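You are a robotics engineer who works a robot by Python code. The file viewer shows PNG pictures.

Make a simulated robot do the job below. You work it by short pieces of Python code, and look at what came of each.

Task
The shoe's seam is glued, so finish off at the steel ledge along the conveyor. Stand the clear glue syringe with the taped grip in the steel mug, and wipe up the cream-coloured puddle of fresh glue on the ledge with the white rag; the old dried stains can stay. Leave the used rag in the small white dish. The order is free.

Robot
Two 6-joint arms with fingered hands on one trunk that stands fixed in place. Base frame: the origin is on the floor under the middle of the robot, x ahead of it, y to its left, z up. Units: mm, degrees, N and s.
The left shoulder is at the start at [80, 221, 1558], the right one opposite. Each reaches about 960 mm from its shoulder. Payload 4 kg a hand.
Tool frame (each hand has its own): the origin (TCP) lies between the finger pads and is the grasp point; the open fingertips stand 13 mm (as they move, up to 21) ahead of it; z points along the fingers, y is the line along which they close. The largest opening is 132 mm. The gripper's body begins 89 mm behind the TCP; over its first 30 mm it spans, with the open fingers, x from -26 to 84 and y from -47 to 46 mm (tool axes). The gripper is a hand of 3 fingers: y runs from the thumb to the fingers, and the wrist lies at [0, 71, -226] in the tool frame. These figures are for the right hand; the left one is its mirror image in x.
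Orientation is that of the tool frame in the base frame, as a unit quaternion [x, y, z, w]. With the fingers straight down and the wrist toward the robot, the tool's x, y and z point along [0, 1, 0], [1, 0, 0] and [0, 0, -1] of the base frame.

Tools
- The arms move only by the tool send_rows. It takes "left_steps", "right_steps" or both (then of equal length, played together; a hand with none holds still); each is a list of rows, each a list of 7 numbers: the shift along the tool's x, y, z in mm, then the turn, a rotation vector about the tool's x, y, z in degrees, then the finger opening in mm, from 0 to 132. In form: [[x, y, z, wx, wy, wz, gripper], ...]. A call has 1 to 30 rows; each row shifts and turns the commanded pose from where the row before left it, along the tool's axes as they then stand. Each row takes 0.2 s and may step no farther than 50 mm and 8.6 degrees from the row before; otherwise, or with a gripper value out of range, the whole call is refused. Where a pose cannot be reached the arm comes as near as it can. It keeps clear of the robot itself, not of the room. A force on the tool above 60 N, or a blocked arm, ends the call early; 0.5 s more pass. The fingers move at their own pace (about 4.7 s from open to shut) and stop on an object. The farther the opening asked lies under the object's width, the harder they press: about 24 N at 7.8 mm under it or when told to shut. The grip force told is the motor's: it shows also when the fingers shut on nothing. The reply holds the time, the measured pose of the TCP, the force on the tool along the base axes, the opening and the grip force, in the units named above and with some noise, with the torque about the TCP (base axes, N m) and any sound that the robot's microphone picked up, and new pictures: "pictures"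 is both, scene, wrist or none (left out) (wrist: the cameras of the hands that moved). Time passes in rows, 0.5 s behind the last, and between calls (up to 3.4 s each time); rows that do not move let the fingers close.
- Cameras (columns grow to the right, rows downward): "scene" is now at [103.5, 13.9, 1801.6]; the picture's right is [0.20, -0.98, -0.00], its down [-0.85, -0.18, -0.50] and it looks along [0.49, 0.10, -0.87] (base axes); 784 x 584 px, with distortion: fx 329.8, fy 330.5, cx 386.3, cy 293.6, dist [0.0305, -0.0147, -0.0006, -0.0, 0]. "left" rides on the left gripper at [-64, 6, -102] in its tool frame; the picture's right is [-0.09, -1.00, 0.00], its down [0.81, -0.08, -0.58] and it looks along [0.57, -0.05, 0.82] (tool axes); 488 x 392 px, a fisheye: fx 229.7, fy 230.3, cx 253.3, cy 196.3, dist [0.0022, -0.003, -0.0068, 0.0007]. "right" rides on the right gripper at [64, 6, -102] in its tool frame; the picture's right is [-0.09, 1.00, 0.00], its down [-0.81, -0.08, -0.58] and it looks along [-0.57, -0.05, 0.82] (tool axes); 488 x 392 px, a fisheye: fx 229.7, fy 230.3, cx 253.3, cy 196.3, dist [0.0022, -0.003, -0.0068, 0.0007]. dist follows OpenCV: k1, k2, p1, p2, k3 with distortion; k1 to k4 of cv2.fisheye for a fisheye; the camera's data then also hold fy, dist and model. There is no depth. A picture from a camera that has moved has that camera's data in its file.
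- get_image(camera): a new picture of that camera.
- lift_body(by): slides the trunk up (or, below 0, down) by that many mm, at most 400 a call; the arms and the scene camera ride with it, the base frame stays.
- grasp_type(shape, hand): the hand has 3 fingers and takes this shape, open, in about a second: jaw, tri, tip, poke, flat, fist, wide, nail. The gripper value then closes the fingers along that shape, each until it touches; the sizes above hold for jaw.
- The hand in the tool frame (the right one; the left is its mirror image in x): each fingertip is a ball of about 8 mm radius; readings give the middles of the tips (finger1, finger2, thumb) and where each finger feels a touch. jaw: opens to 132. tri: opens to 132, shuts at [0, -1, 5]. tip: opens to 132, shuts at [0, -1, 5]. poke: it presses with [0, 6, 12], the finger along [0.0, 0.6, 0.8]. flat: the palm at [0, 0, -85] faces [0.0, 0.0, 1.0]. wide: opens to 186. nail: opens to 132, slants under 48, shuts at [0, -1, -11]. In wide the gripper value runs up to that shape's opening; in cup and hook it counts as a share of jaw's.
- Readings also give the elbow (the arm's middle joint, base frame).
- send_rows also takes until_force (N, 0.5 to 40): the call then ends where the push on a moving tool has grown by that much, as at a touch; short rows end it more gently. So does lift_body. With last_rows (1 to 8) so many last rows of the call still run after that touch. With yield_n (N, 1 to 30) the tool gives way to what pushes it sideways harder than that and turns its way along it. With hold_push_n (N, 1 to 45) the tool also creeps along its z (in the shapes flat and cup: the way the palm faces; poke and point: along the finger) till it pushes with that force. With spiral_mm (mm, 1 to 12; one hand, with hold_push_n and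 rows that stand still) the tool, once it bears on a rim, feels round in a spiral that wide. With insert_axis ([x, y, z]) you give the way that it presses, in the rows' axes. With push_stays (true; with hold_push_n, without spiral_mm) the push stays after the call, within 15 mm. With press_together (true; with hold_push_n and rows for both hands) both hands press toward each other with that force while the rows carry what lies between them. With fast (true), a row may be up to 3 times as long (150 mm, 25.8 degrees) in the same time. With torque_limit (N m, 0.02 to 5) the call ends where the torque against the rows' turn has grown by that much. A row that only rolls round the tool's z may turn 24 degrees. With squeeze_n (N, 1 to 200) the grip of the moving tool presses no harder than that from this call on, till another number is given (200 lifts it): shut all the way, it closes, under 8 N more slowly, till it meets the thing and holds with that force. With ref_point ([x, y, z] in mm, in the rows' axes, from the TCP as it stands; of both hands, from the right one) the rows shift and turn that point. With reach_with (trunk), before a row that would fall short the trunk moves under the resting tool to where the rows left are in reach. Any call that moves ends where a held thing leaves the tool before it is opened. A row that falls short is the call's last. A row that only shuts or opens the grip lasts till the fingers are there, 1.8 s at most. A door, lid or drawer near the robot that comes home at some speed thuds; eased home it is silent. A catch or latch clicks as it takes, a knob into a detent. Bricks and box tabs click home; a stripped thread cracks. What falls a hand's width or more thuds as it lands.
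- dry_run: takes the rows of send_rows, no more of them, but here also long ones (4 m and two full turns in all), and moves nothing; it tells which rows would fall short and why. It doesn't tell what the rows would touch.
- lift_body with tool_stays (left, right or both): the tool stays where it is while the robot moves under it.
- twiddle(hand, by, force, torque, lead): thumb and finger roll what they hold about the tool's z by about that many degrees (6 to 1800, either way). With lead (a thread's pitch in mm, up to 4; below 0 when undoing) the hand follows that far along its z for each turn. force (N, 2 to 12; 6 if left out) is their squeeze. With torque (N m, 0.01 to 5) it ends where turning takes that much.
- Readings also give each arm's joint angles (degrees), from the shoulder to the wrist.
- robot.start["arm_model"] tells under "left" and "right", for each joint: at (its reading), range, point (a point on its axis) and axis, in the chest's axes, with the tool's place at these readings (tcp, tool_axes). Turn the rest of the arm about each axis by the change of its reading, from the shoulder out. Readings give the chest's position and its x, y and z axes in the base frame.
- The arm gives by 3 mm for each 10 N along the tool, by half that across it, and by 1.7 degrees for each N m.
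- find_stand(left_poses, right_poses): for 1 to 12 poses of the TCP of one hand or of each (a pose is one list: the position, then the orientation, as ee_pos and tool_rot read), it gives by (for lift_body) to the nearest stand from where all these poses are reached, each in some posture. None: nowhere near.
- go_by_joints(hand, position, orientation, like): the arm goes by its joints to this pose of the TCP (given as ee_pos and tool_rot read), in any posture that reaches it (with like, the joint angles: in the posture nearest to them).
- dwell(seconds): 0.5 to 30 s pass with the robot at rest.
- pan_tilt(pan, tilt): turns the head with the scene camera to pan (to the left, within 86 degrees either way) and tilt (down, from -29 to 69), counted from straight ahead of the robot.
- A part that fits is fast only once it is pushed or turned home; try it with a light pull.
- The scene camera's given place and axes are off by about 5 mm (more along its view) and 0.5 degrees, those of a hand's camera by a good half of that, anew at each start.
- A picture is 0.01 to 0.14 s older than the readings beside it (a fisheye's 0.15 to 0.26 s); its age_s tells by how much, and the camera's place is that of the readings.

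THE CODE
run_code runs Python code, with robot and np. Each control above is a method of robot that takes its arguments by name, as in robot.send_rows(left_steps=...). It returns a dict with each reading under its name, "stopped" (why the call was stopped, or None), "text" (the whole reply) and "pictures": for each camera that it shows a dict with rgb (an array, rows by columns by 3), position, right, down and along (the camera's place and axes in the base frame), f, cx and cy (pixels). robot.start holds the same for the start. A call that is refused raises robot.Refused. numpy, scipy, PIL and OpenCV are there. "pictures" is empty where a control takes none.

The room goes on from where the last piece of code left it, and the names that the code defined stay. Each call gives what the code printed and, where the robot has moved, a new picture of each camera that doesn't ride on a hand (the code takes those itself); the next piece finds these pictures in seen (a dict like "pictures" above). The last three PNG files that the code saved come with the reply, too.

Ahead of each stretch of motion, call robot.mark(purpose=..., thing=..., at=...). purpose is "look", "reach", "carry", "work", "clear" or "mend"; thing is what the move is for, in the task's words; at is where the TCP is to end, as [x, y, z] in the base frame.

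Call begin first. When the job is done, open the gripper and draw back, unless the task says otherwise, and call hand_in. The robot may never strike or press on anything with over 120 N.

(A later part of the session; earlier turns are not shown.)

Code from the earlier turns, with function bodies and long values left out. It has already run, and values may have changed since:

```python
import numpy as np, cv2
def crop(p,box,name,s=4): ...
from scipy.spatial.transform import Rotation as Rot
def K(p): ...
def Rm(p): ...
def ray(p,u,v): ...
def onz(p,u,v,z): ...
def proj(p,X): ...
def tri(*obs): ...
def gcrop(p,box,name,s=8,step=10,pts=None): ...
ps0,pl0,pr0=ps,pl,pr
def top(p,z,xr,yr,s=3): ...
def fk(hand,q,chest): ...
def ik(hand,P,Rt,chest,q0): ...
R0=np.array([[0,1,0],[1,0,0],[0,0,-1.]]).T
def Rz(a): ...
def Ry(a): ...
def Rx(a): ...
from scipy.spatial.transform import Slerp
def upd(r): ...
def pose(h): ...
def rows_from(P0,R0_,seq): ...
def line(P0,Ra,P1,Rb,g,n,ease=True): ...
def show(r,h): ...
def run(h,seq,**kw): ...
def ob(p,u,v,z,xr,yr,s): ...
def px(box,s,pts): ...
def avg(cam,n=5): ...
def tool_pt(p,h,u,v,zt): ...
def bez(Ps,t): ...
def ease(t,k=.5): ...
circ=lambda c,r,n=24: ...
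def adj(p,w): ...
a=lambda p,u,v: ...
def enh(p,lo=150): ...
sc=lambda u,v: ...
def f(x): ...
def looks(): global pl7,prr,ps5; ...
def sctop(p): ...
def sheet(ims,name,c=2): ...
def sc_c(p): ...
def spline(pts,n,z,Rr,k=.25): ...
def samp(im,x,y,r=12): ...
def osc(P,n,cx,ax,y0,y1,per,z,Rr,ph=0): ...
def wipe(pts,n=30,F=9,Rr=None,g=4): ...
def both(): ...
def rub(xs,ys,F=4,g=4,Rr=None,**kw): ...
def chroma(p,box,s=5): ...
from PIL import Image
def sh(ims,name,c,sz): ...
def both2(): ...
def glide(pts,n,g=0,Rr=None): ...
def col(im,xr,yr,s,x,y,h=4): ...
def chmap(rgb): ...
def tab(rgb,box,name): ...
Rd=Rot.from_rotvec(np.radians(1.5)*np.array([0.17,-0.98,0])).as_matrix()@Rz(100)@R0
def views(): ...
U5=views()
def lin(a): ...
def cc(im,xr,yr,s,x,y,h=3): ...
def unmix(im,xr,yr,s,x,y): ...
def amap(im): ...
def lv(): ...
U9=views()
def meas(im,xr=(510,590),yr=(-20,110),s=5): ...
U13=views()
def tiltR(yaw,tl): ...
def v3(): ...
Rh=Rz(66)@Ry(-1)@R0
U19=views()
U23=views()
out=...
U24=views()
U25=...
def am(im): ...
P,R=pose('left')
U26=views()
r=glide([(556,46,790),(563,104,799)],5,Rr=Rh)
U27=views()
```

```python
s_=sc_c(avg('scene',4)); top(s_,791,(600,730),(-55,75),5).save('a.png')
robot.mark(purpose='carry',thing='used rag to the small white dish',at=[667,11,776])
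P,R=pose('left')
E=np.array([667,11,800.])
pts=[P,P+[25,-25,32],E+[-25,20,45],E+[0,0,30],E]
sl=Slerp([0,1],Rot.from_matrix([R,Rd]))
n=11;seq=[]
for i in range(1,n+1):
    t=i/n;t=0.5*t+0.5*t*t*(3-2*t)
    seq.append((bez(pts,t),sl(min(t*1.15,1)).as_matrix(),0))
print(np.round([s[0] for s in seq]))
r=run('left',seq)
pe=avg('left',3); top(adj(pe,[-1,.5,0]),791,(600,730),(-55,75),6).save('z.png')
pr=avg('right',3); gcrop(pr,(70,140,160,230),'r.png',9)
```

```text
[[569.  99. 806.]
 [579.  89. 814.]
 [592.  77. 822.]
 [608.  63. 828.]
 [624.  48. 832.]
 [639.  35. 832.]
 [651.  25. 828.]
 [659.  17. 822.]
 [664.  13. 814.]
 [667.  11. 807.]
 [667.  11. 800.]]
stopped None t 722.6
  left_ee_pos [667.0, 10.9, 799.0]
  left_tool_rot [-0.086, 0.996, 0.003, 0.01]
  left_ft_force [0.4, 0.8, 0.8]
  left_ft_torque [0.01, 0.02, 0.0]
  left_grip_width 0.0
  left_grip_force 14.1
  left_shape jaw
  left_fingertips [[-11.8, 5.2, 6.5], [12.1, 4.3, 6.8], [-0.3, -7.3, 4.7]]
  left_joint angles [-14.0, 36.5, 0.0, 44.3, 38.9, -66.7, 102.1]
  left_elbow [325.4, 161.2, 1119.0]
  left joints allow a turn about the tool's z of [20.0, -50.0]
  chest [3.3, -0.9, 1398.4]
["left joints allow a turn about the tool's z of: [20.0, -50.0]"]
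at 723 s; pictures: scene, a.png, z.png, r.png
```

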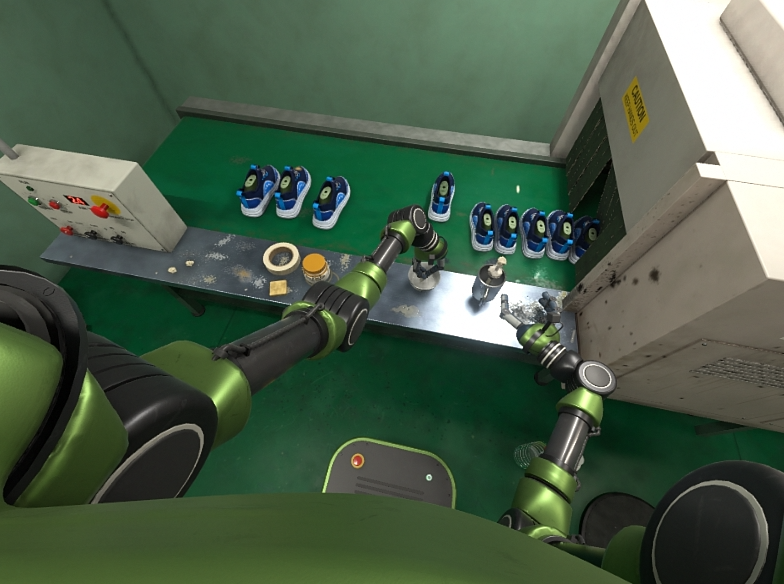

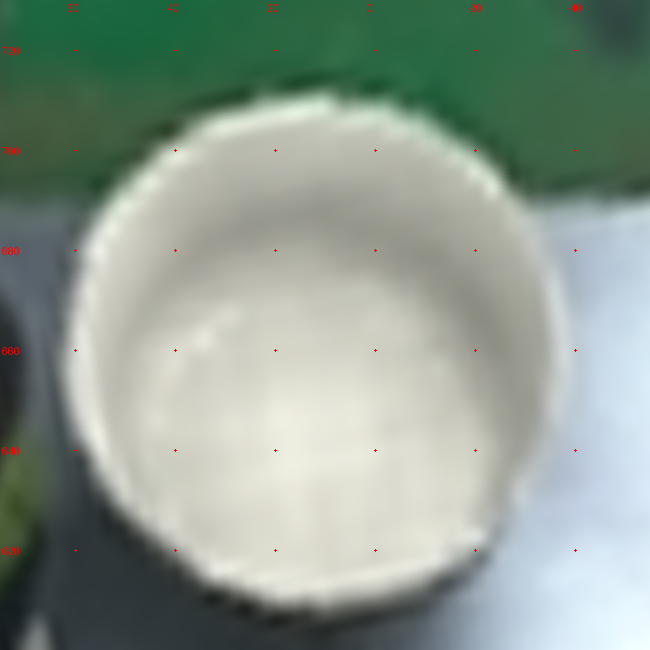

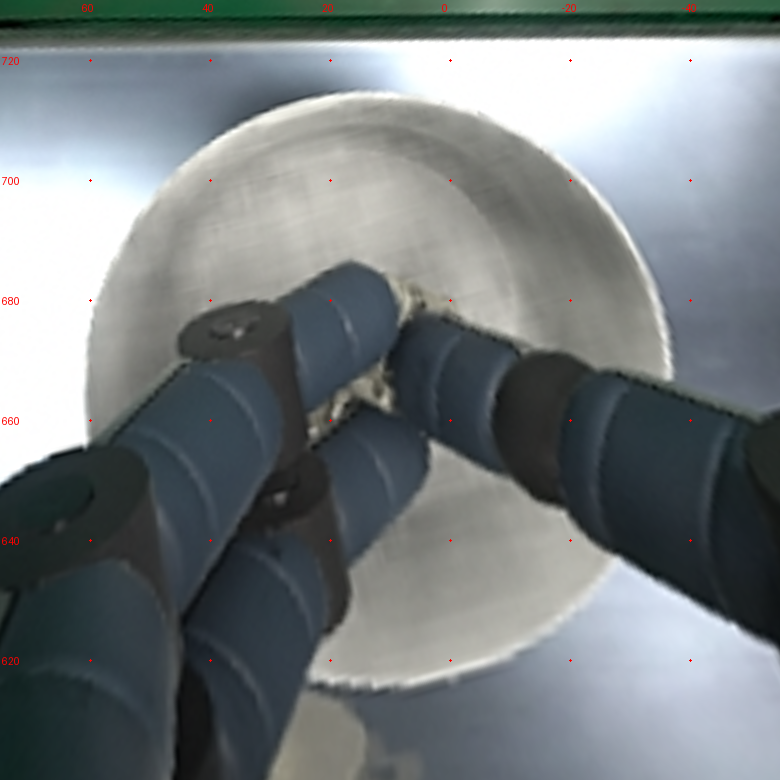

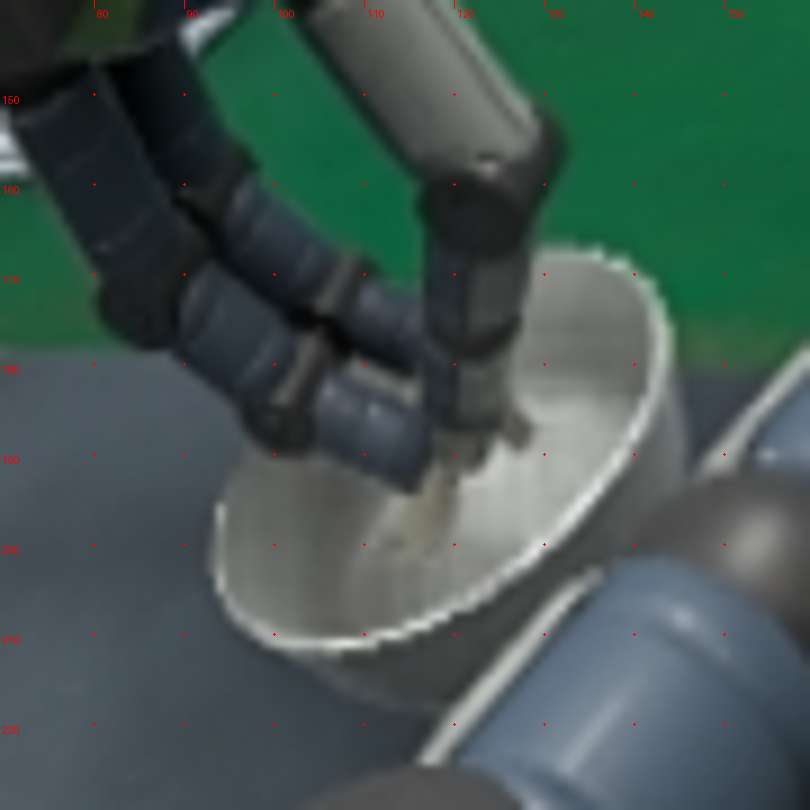

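```python
P,R=pose('left')
A=np.array([666,12,776.])
r=run('left',line(P,R,A,Rd,0,4))
robot.mark(purpose='clear',thing='used rag in the dish',at=[540,170,920])
P,R=pose('left')
B_=np.array([664,13,825.])
Re_=Rot.from_rotvec(np.radians(35)*np.array([-0.1,-0.995,0])).as_matrix()@Rz(90)@R0
seq=[(P,Rd,14)]+[(p,Rq,g) for (p,Rq,_),g in zip(line(P,Rd,B_,Rd,14,5,ease=False),(14,18,24,30,36))]
sl=Slerp([0,1],Rot.from_matrix([Rd,Re_]))
pts=[B_,B_+[-3,3,45],np.array([590,110,915.]),np.array([540,170,920.])]
n=10
for i in range(1,n+1):
    t=i/n;t=0.6*t+0.4*t*t*(3-2*t)
    seq.append((bez(pts,t),sl(min(t,1)).as_matrix(),min(80,36+5*i)))
r=run('left',seq)
sd=avg('scene',6); gcrop(sd,(370,235,530,345),'a.png',8)
pl=avg('left',4); crop(pl,(0,0,488,392),'l.png',2)
pr=avg('right',4); crop(pr,(0,0,488,392),'r.png',2)
```

```text
stopped None t 724.8
  left_ee_pos [665.1, 11.6, 776.0]
  left_tool_rot [-0.087, 0.996, 0.001, 0.015]
  left_ft_force [0.2, -0.6, -0.2]
  left_ft_torque [-0.01, -0.03, -0.02]
  left_grip_width 0.0
  left_grip_force 14.5
  left_shape jaw
  left_fingertips [[-11.8, 5.2, 6.5], [12.1, 4.3, 6.8], [-0.3, -7.3, 4.7]]
  left_joint angles [-13.9, 37.8, 0.0, 37.8, 40.9, -62.4, 97.8]
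  left_elbow [331.5, 161.2, 1126.5]
  left joints allow a turn about the tool's z of [10.0, -50.0]
  chest [3.2, -0.8, 1398.5]
["left joints allow a turn about the tool's z of: [10.0, -50.0]"]
stopped None t 728.6
  left_ee_pos [539.8, 170.9, 921.6]
  left_tool_rot [-0.001, 0.954, -0.029, 0.299]
  left_ft_force [0.3, -0.7, 0.8]
  left_ft_torque [0.03, -0.02, 0.0]
  left_grip_width 79.6
  left_grip_force 0.1
  left_shape jaw
  left_fingertips [[-12.5, 48.6, 4.9], [12.8, 47.3, 5.0], [0.2, -49.3, 3.8]]
  left_joint angles [5.6, -6.1, 0.0, 116.1, 46.9, -82.2, 76.9]
  left_elbow [80.1, 221.0, 1017.2]
  left joints allow a turn about the tool's z of [60.0, -70.0]
  chest [2.8, -0.1, 1397.3]
["left joints allow a turn about the tool's z of: [60.0, -70.0]"]
at 729 s; pictures: scene, a.png, l.png, r.png
```

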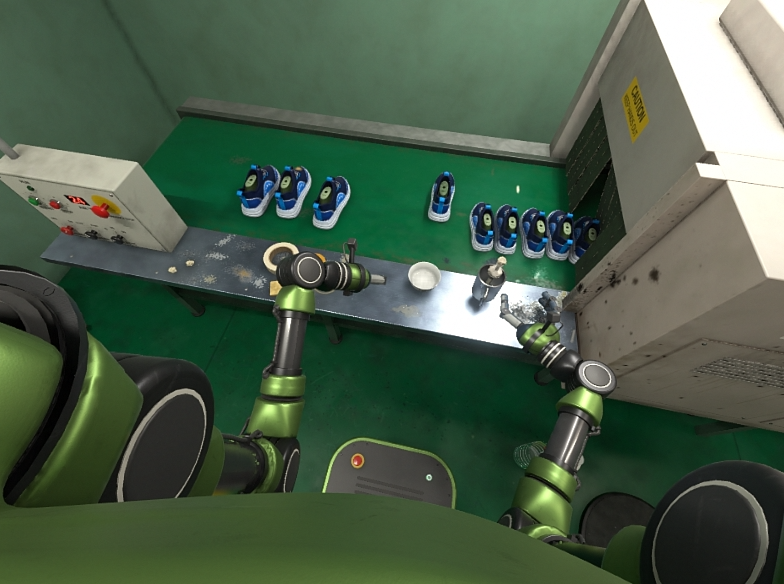

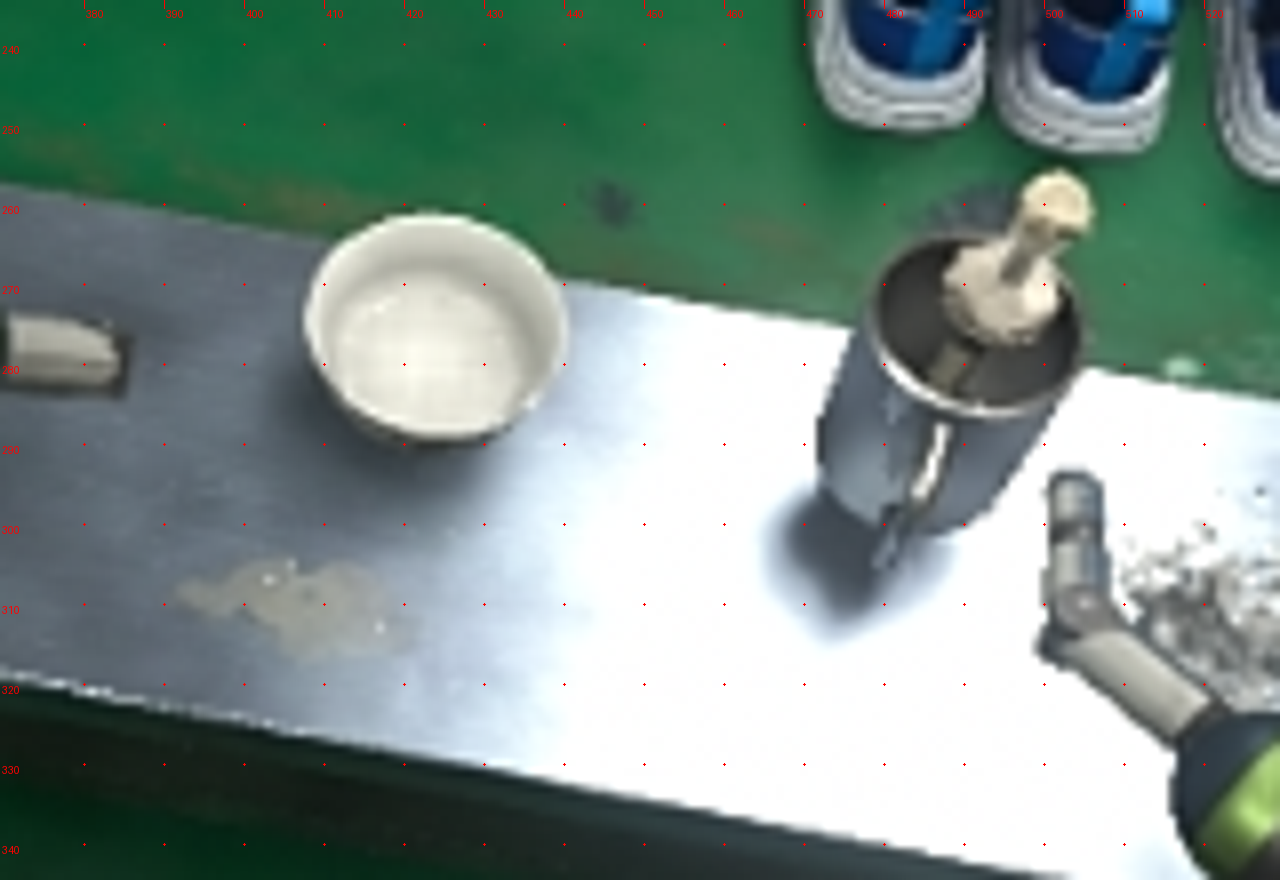

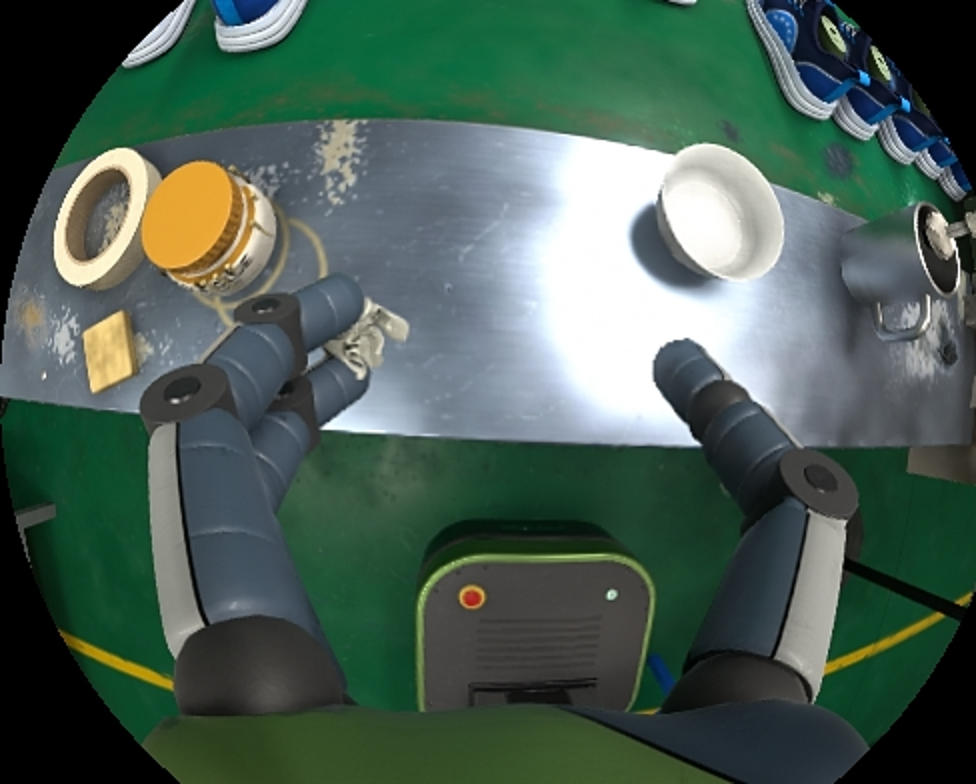

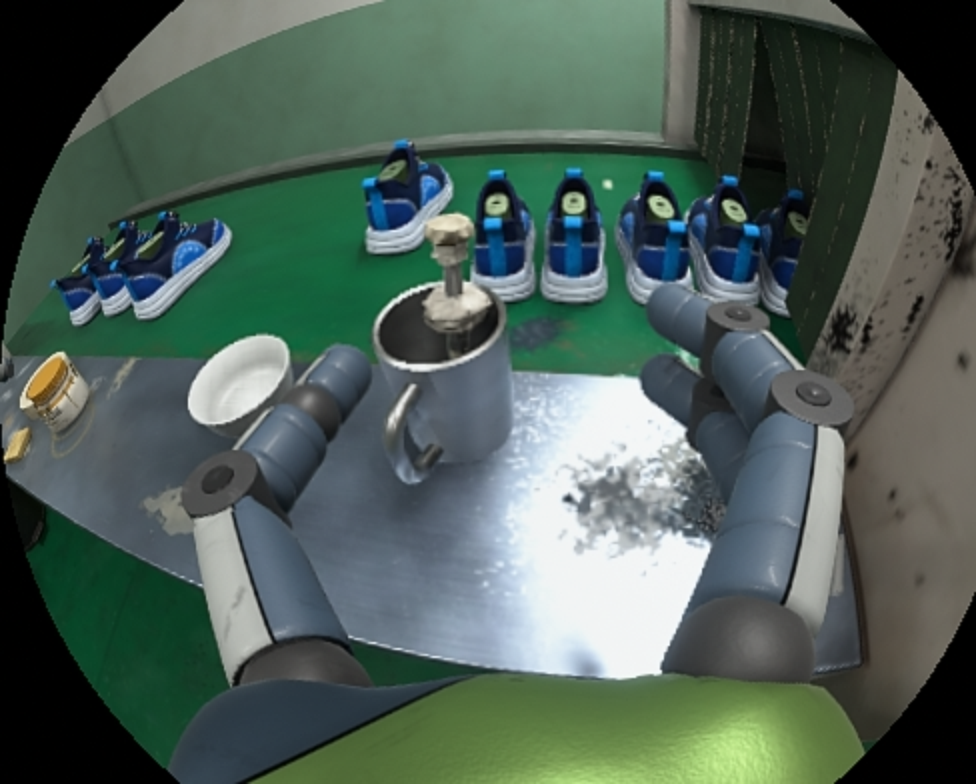

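```python
gcrop(avg('left',6),(130,120,230,210),'l.png',10)
print(pose('left'))
```

```text
(array([539.8, 170.9, 921.6]), array([[-0.8,  0. ,  0.6],
       [-0. ,  1. , -0.1],
       [-0.6, -0.1, -0.8]]))
at 729 s; pictures: l.png
```

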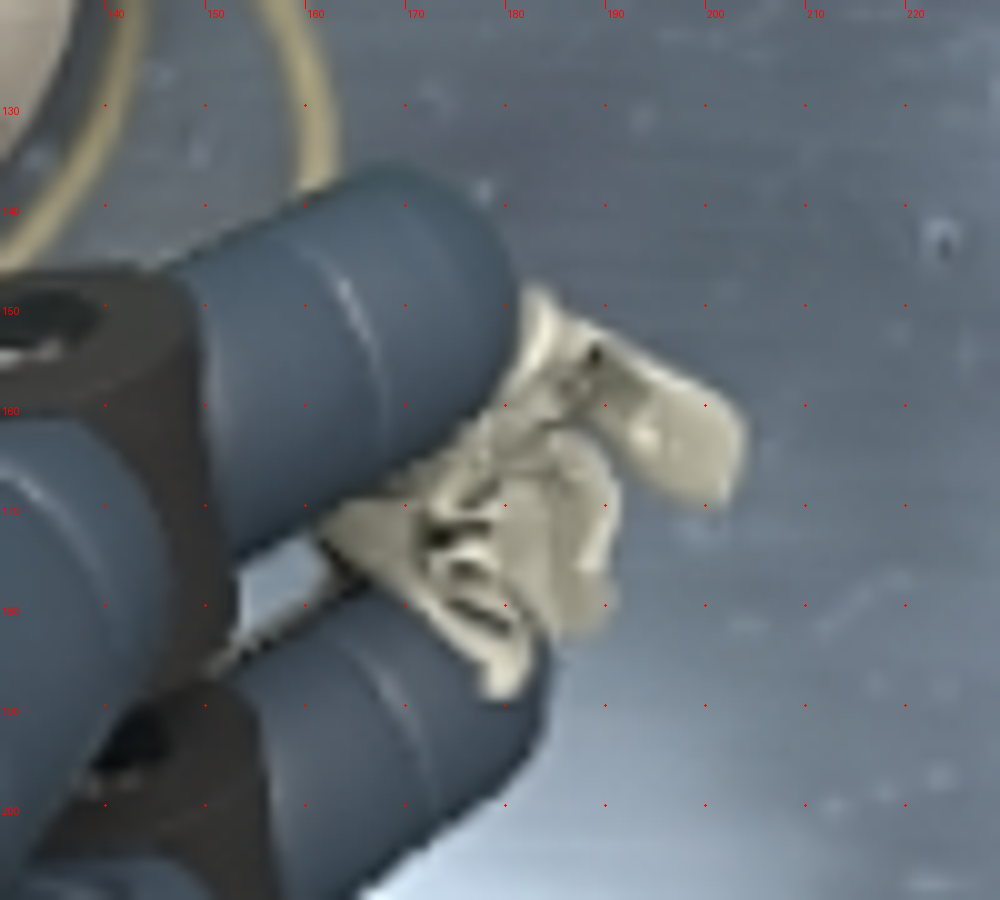

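```python
robot.mark(purpose='mend',thing='used rag to the small white dish',at=[664,16,770])
P,R=pose('left')
Rb=Rz(106)@R0
Rk=Rb@Rx(8)
if (Rk@np.array([0,-1.,0]))[2]>0: Rk=Rb@Rx(-8)
print('thumb side dz per mm',(Rk@np.array([0,-1.,0]))[2])
E=np.array([664,16,790.])
pts=[P,P+[50,-60,-15],E+[-8,12,85],E+[0,0,40],E]
sl=Slerp([0,1],Rot.from_matrix([R,Rk]))
n=18;seq=[]
for i in range(1,n+1):
    t=i/n;t=0.4*t+0.6*t*t*(3-2*t)
    seq.append((bez(pts,t),sl(min(t*1.12,1)).as_matrix(),1))
print(robot.dry_run(left_steps=rows_from(P,R,seq+line(E,Rk,[664,16,765],Rk,1,2)))['text'])
r=run('left',seq)
if r:
    pk0=avg('left',2)
    P,R=pose('left')
    r=run('left',line(P,R,[664,16,765],Rk,1,5,ease=False),until_force=3)
    pk1=avg('left',2)
    sheet([Image.fromarray(p['rgb']).crop((140,70,370,290)).resize((805,770),Image.BICUBIC) for p in (pk0,pk1)],'l.png',2)
    pr=avg('right',3); gcrop(pr,(70,140,160,230),'r.png',9)
```

```text
thumb side dz per mm -0.13917310096006544
every row is in reach
left fingertips at the last pose, as now bent (base frame): [[663.0, 64.0, 765.0], [640.0, 57.0, 765.0], [678.0, -31.0, 753.0]]
stopped None t 732.8
  left_ee_pos [663.8, 15.3, 788.4]
  left_tool_rot [-0.137, 0.988, 0.071, -0.008]
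  left_ft_force [-0.2, 0.9, 0.0]
  left_ft_torque [0.02, -0.01, -0.02]
  left_grip_width 0.0
  left_grip_force 14.1
  left_shape jaw
  left_fingertips [[-11.9, 0.7, 4.4], [12.1, 5.7, 5.3], [0.0, -4.2, 5.0]]
  left_joint angles [-16.5, 39.8, 0.0, 37.8, 30.1, -62.5, 111.6]
  left_elbow [336.1, 143.8, 1135.5]
  left joints allow a turn about the tool's z of [10.0, -40.0]
  chest [3.9, -0.8, 1398.1]
["left joints allow a turn about the tool's z of: [10.0, -40.0]"]
stopped stopped in row 5 (left hand): the force on the tool changed by as much as was asked; the commanded pose now lies on the row's line, as far along as the tool got t 734.4
  left_ee_pos [666.1, 15.1, 773.5]
  left_tool_rot [-0.14, 0.988, 0.067, -0.01]
  left_ft_force [-0.2, 0.4, 0.7]
  left_ft_torque [0.0, 0.01, -0.01]
  left_grip_width 0.0
  left_grip_force 14.2
  left_shape jaw
  left_fingertips [[-11.9, 0.7, 4.4], [12.1, 5.7, 5.3], [0.0, -4.2, 5.0]]
  left_joint angles [-16.3, 42.2, 0.0, 30.7, 31.9, -58.3, 108.9]
  left_elbow [349.1, 143.2, 1144.1]
  left joints allow a turn about the tool's z of [0.0, -40.0]
  chest [3.9, -1.8, 1398.0]
["left joints allow a turn about the tool's z of: [0.0, -40.0]", "stopped in row 5 (left hand): the force on the tool changed by as much as was asked; the commanded pose now lies on the row's line, as far along as the tool got"]
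at 734 s; pictures: scene, l.png, r.png
```

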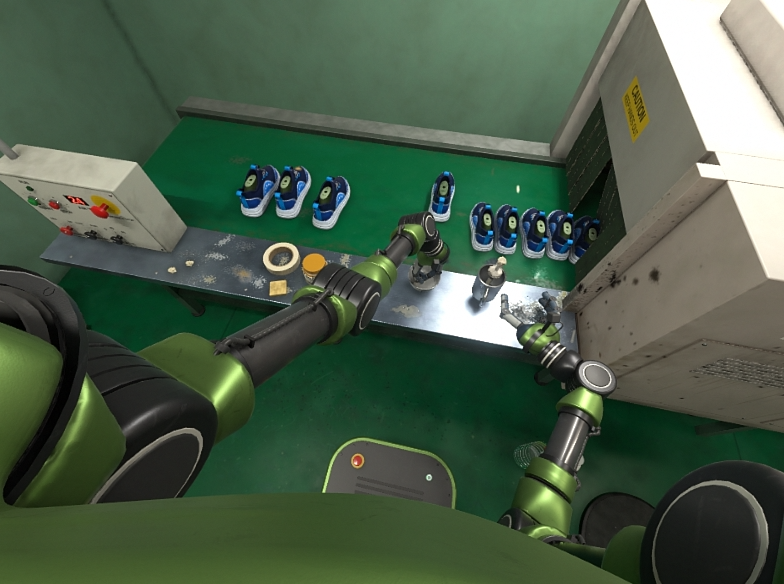

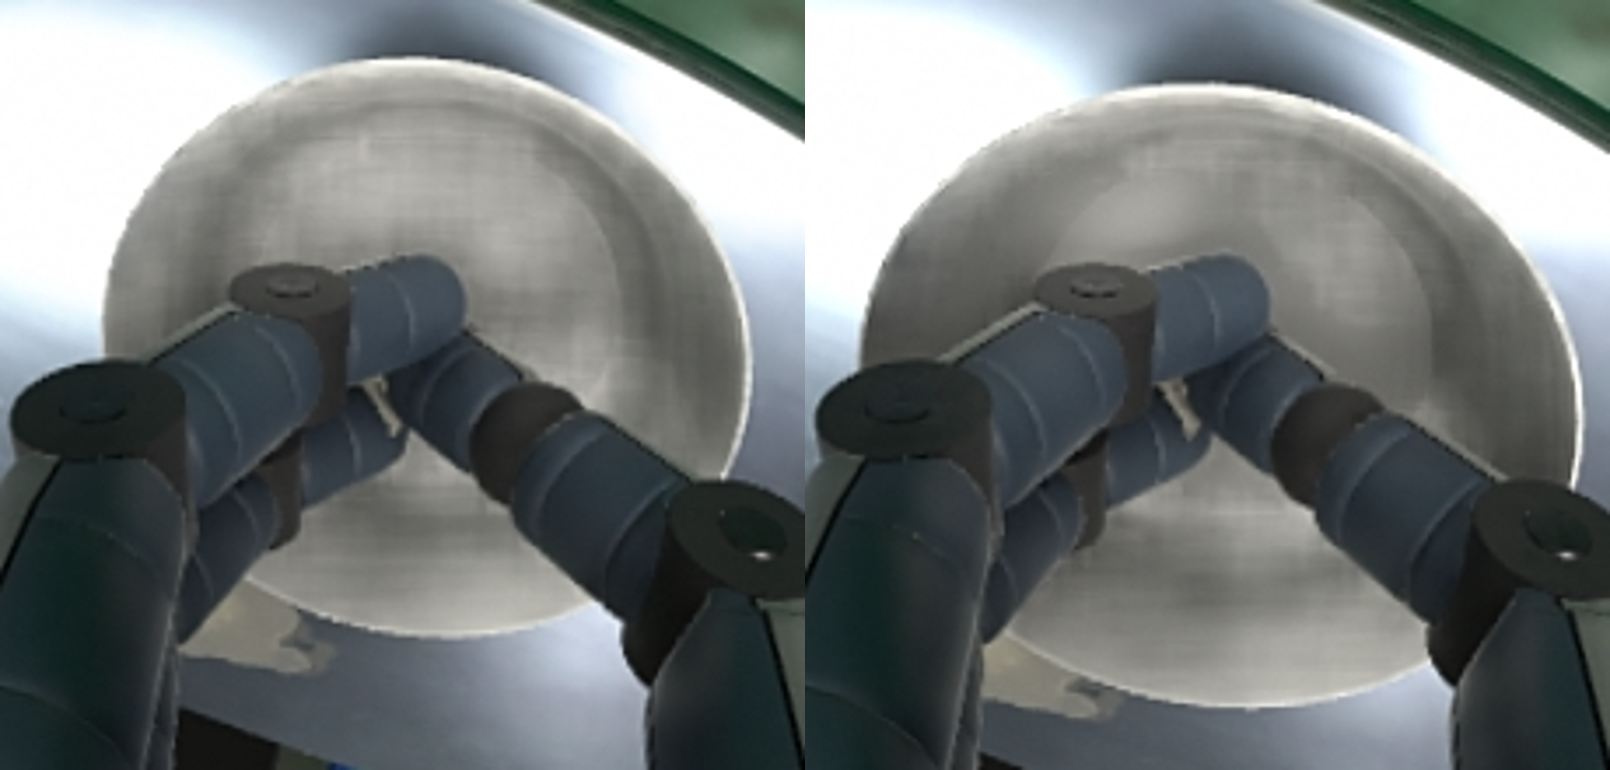

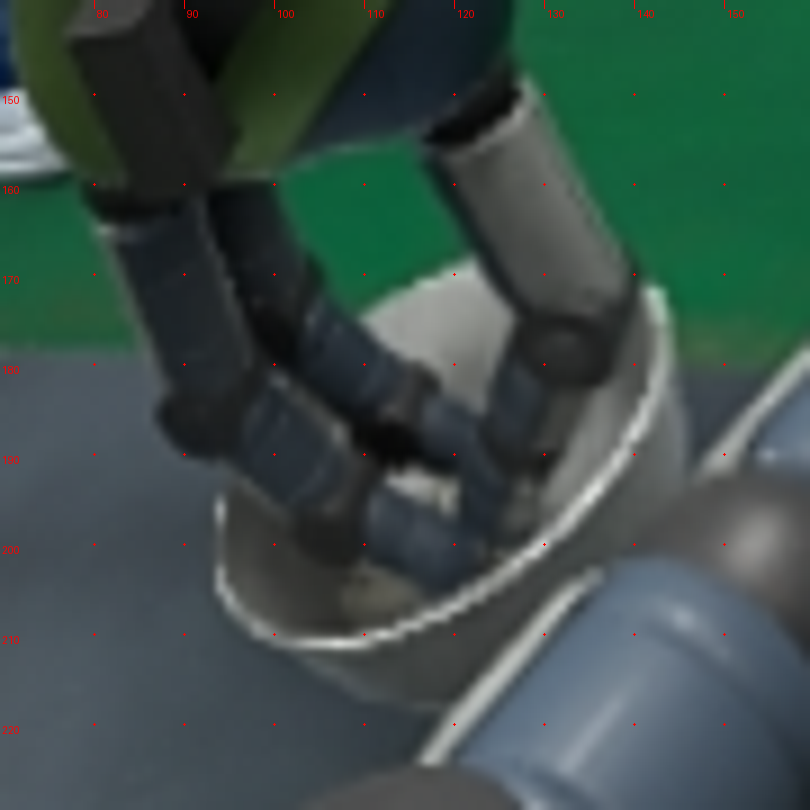

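```python
P,R=pose('left')
yh=Rb[:,1]
r=run('left',[(P,Rk,1)]*4+[(P+yh*1.5,Rk,5),(P+yh*3,Rk,10),(P+yh*4.5,Rk,15),(P+yh*4.5,Rk,15)],hold_push_n=4)
pk2=avg('left',2)
P,R=pose('left')
B_=np.array([662,18,812.])
r=run('left',[(p,Rq,g) for (p,Rq,_),g in zip(line(P,Rk,B_,Rk,15,6,ease=False),(15,15,19,24,29,34))])
pk3=avg('left',3)
sheet([Image.fromarray(p['rgb']).crop((140,70,370,290)).resize((805,770),Image.BICUBIC) for p in (pk2,pk3)],'l.png',2)
pr=avg('right',3); gcrop(pr,(70,140,160,230),'r.png',9)
```

```text
stopped None t 736.7
  left_ee_pos [664.2, 18.3, 774.1]
  left_tool_rot [-0.14, 0.988, 0.067, -0.01]
  left_ft_force [0.1, -0.3, 0.5]
  left_ft_torque [0.0, -0.03, 0.02]
  left_grip_width 15.9
  left_grip_force 0.1
  left_shape jaw
  left_fingertips [[-12.1, 16.0, 4.9], [11.9, 16.5, 5.4], [0.3, -16.8, 4.2]]
  left_touch [[-16.2, 39.7, -7.5], None, [0.2, -18.1, 14.1]]
  left_joint angles [-15.9, 41.2, 0.0, 32.5, 31.6, -59.2, 109.1]
  left_elbow [345.4, 145.8, 1141.1]
  left joints allow a turn about the tool's z of [10.0, -40.0]
  chest [3.2, -1.6, 1397.9]
["left joints allow a turn about the tool's z of: [10.0, -40.0]"]
stopped None t 738.4
  left_ee_pos [660.6, 18.5, 811.2]
  left_tool_rot [-0.137, 0.988, 0.071, -0.01]
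  left_ft_force [0.4, -0.3, 0.1]
  left_ft_torque [-0.05, 0.03, -0.01]
  left_grip_width 35.3
  left_grip_force 0.1
  left_shape jaw
  left_fingertips [[-12.4, 25.5, 4.2], [12.6, 24.2, 4.8], [-0.2, -25.8, 4.1]]
  left_joint angles [-16.3, 36.9, 0.0, 46.9, 28.6, -68.3, 114.8]
  left_elbow [324.4, 149.9, 1120.7]
  left joints allow a turn about the tool's z of [30.0, -40.0]
  chest [3.1, -1.5, 1397.8]
["left joints allow a turn about the tool's z of: [30.0, -40.0]"]
at 738 s; pictures: scene, l.png, r.png
```

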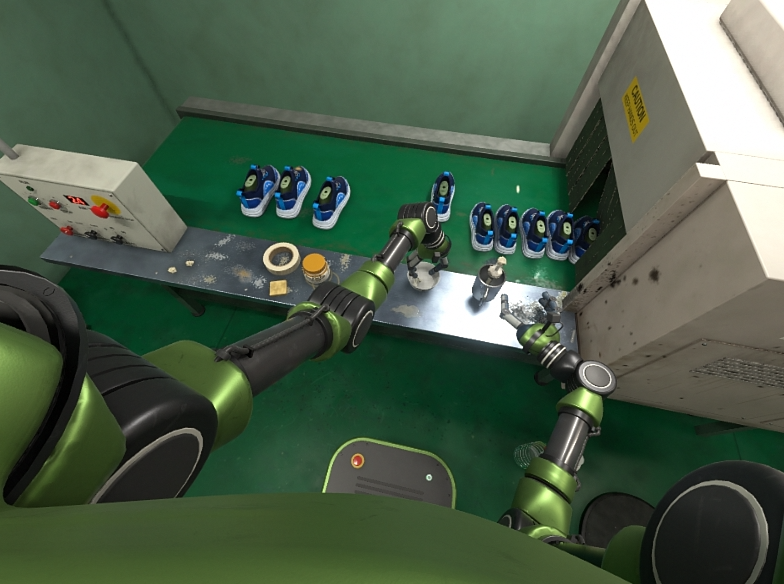

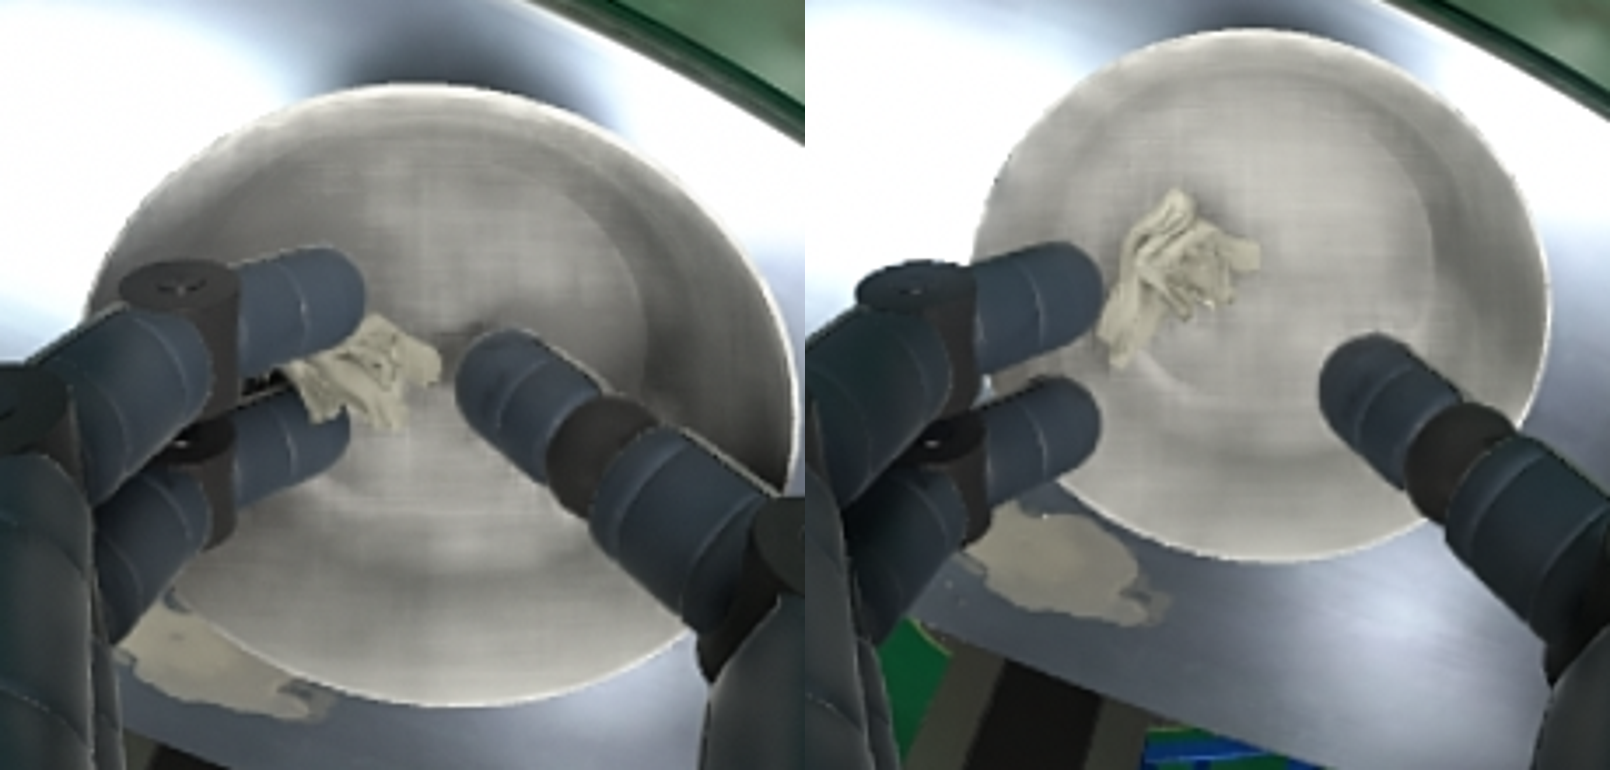

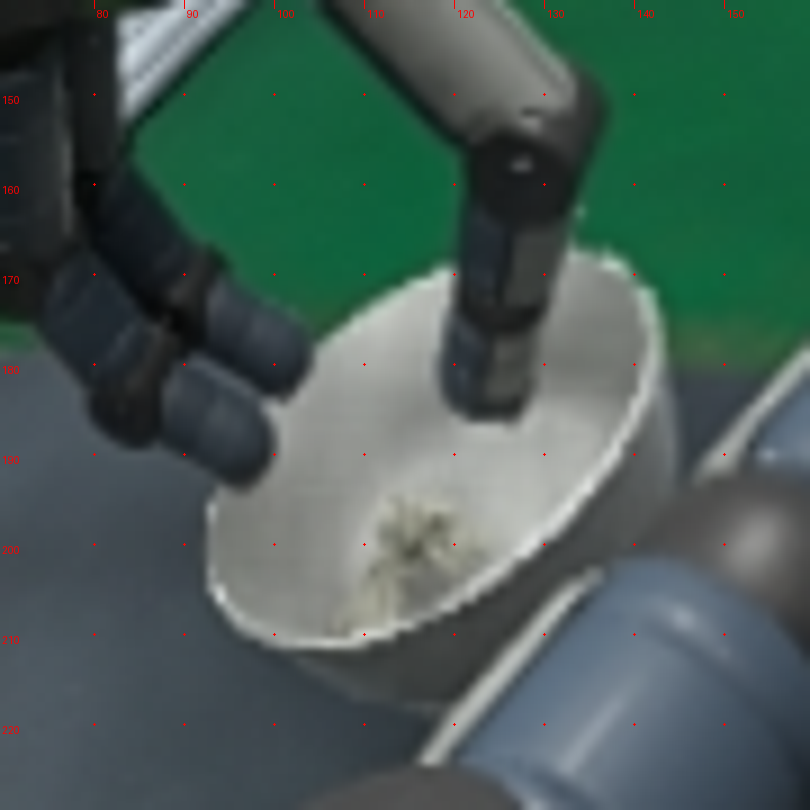

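```python
robot.mark(purpose='clear',thing='used rag in the dish',at=[540,170,920])
P,R=pose('left')
sl=Slerp([0,1],Rot.from_matrix([R,Re_]))
pts=[P,P+[-5,3,50],np.array([590,110,915.]),np.array([540,170,920.])]
n=11;seq=[]
for i in range(1,n+1):
    t=i/n;t=0.5*t+0.5*t*t*(3-2*t)
    seq.append((bez(pts,t),sl(min(t,1)).as_matrix(),min(80,34+5*i)))
r=run('left',seq)
sd=avg('scene',6); gcrop(sd,(370,235,530,345),'a.png',8)
pl=avg('left',4); crop(pl,(0,0,488,392),'l.png',2)
sheet([top(sc_c(ps0),791,(590,730),(-60,80),4),top(sc_c(sd),791,(590,730),(-60,80),4)],'d.png',2)
```

```text
stopped None t 741.2
  left_ee_pos [540.3, 170.9, 922.2]
  left_tool_rot [-0.001, 0.954, -0.028, 0.298]
  left_ft_force [0.0, 0.2, 0.2]
  left_ft_torque [0.03, 0.03, 0.01]
  left_grip_width 78.0
  left_grip_force 0.1
  left_shape jaw
  left_fingertips [[-11.2, 46.1, 4.6], [12.4, 48.4, 4.9], [0.1, -48.9, 3.4]]
  left_joint angles [5.7, -5.9, 0.0, 116.1, 46.7, -82.6, 76.9]
  left_elbow [78.3, 221.0, 1020.6]
  left joints allow a turn about the tool's z of [60.0, -70.0]
  chest [2.8, 0.8, 1398.2]
["left joints allow a turn about the tool's z of: [60.0, -70.0]"]
at 741 s; pictures: scene, a.png, l.png, d.png
```

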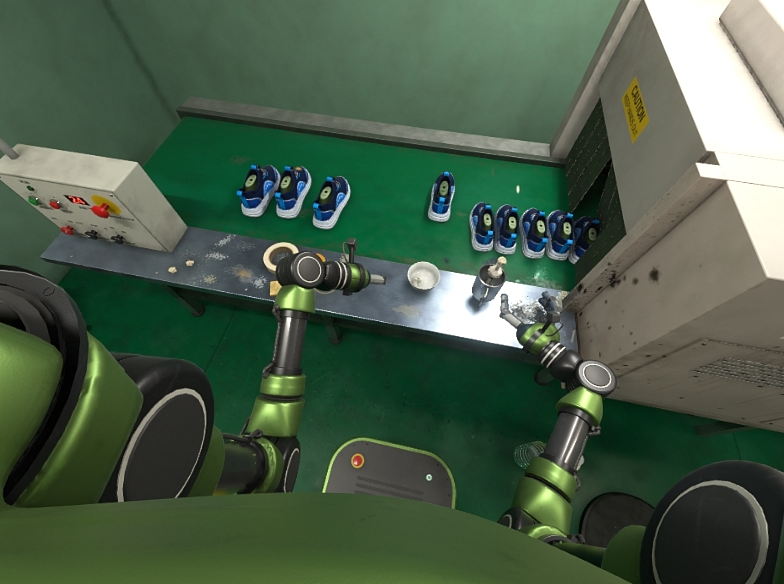

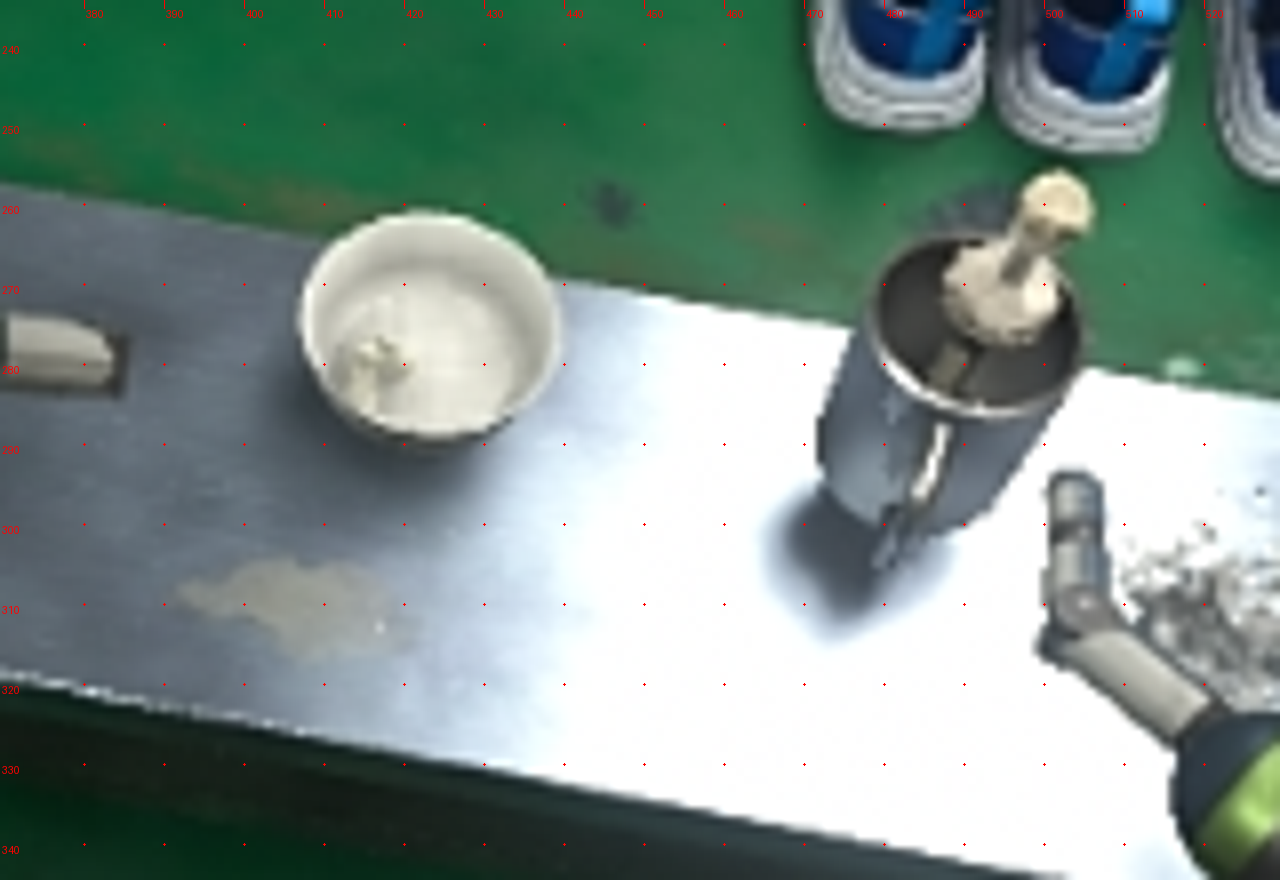

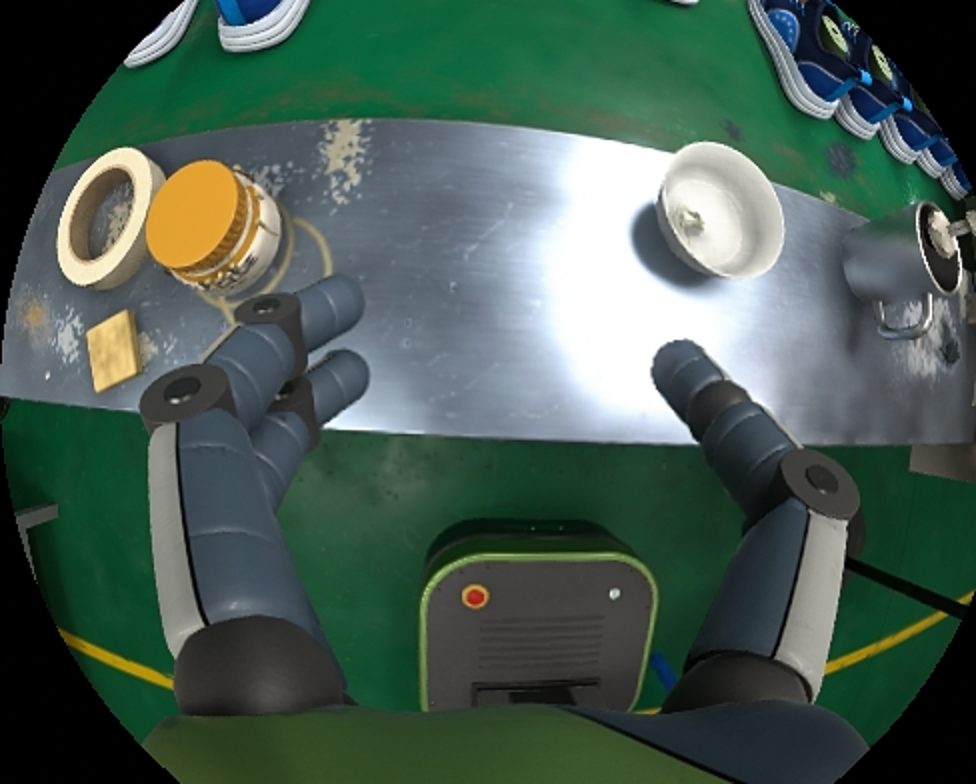

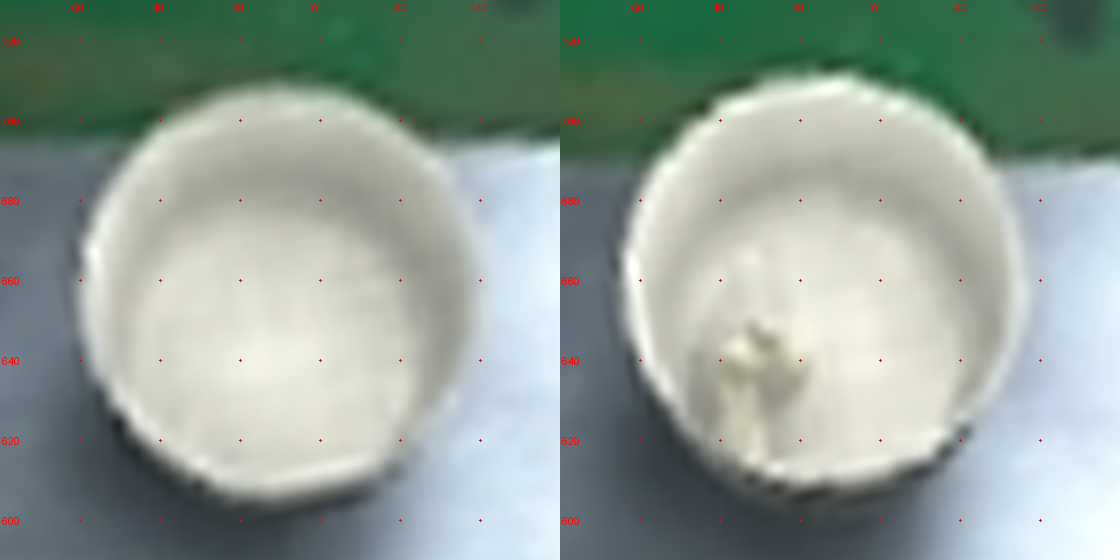

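Request:
hand_in()

```text
Handed in.
```

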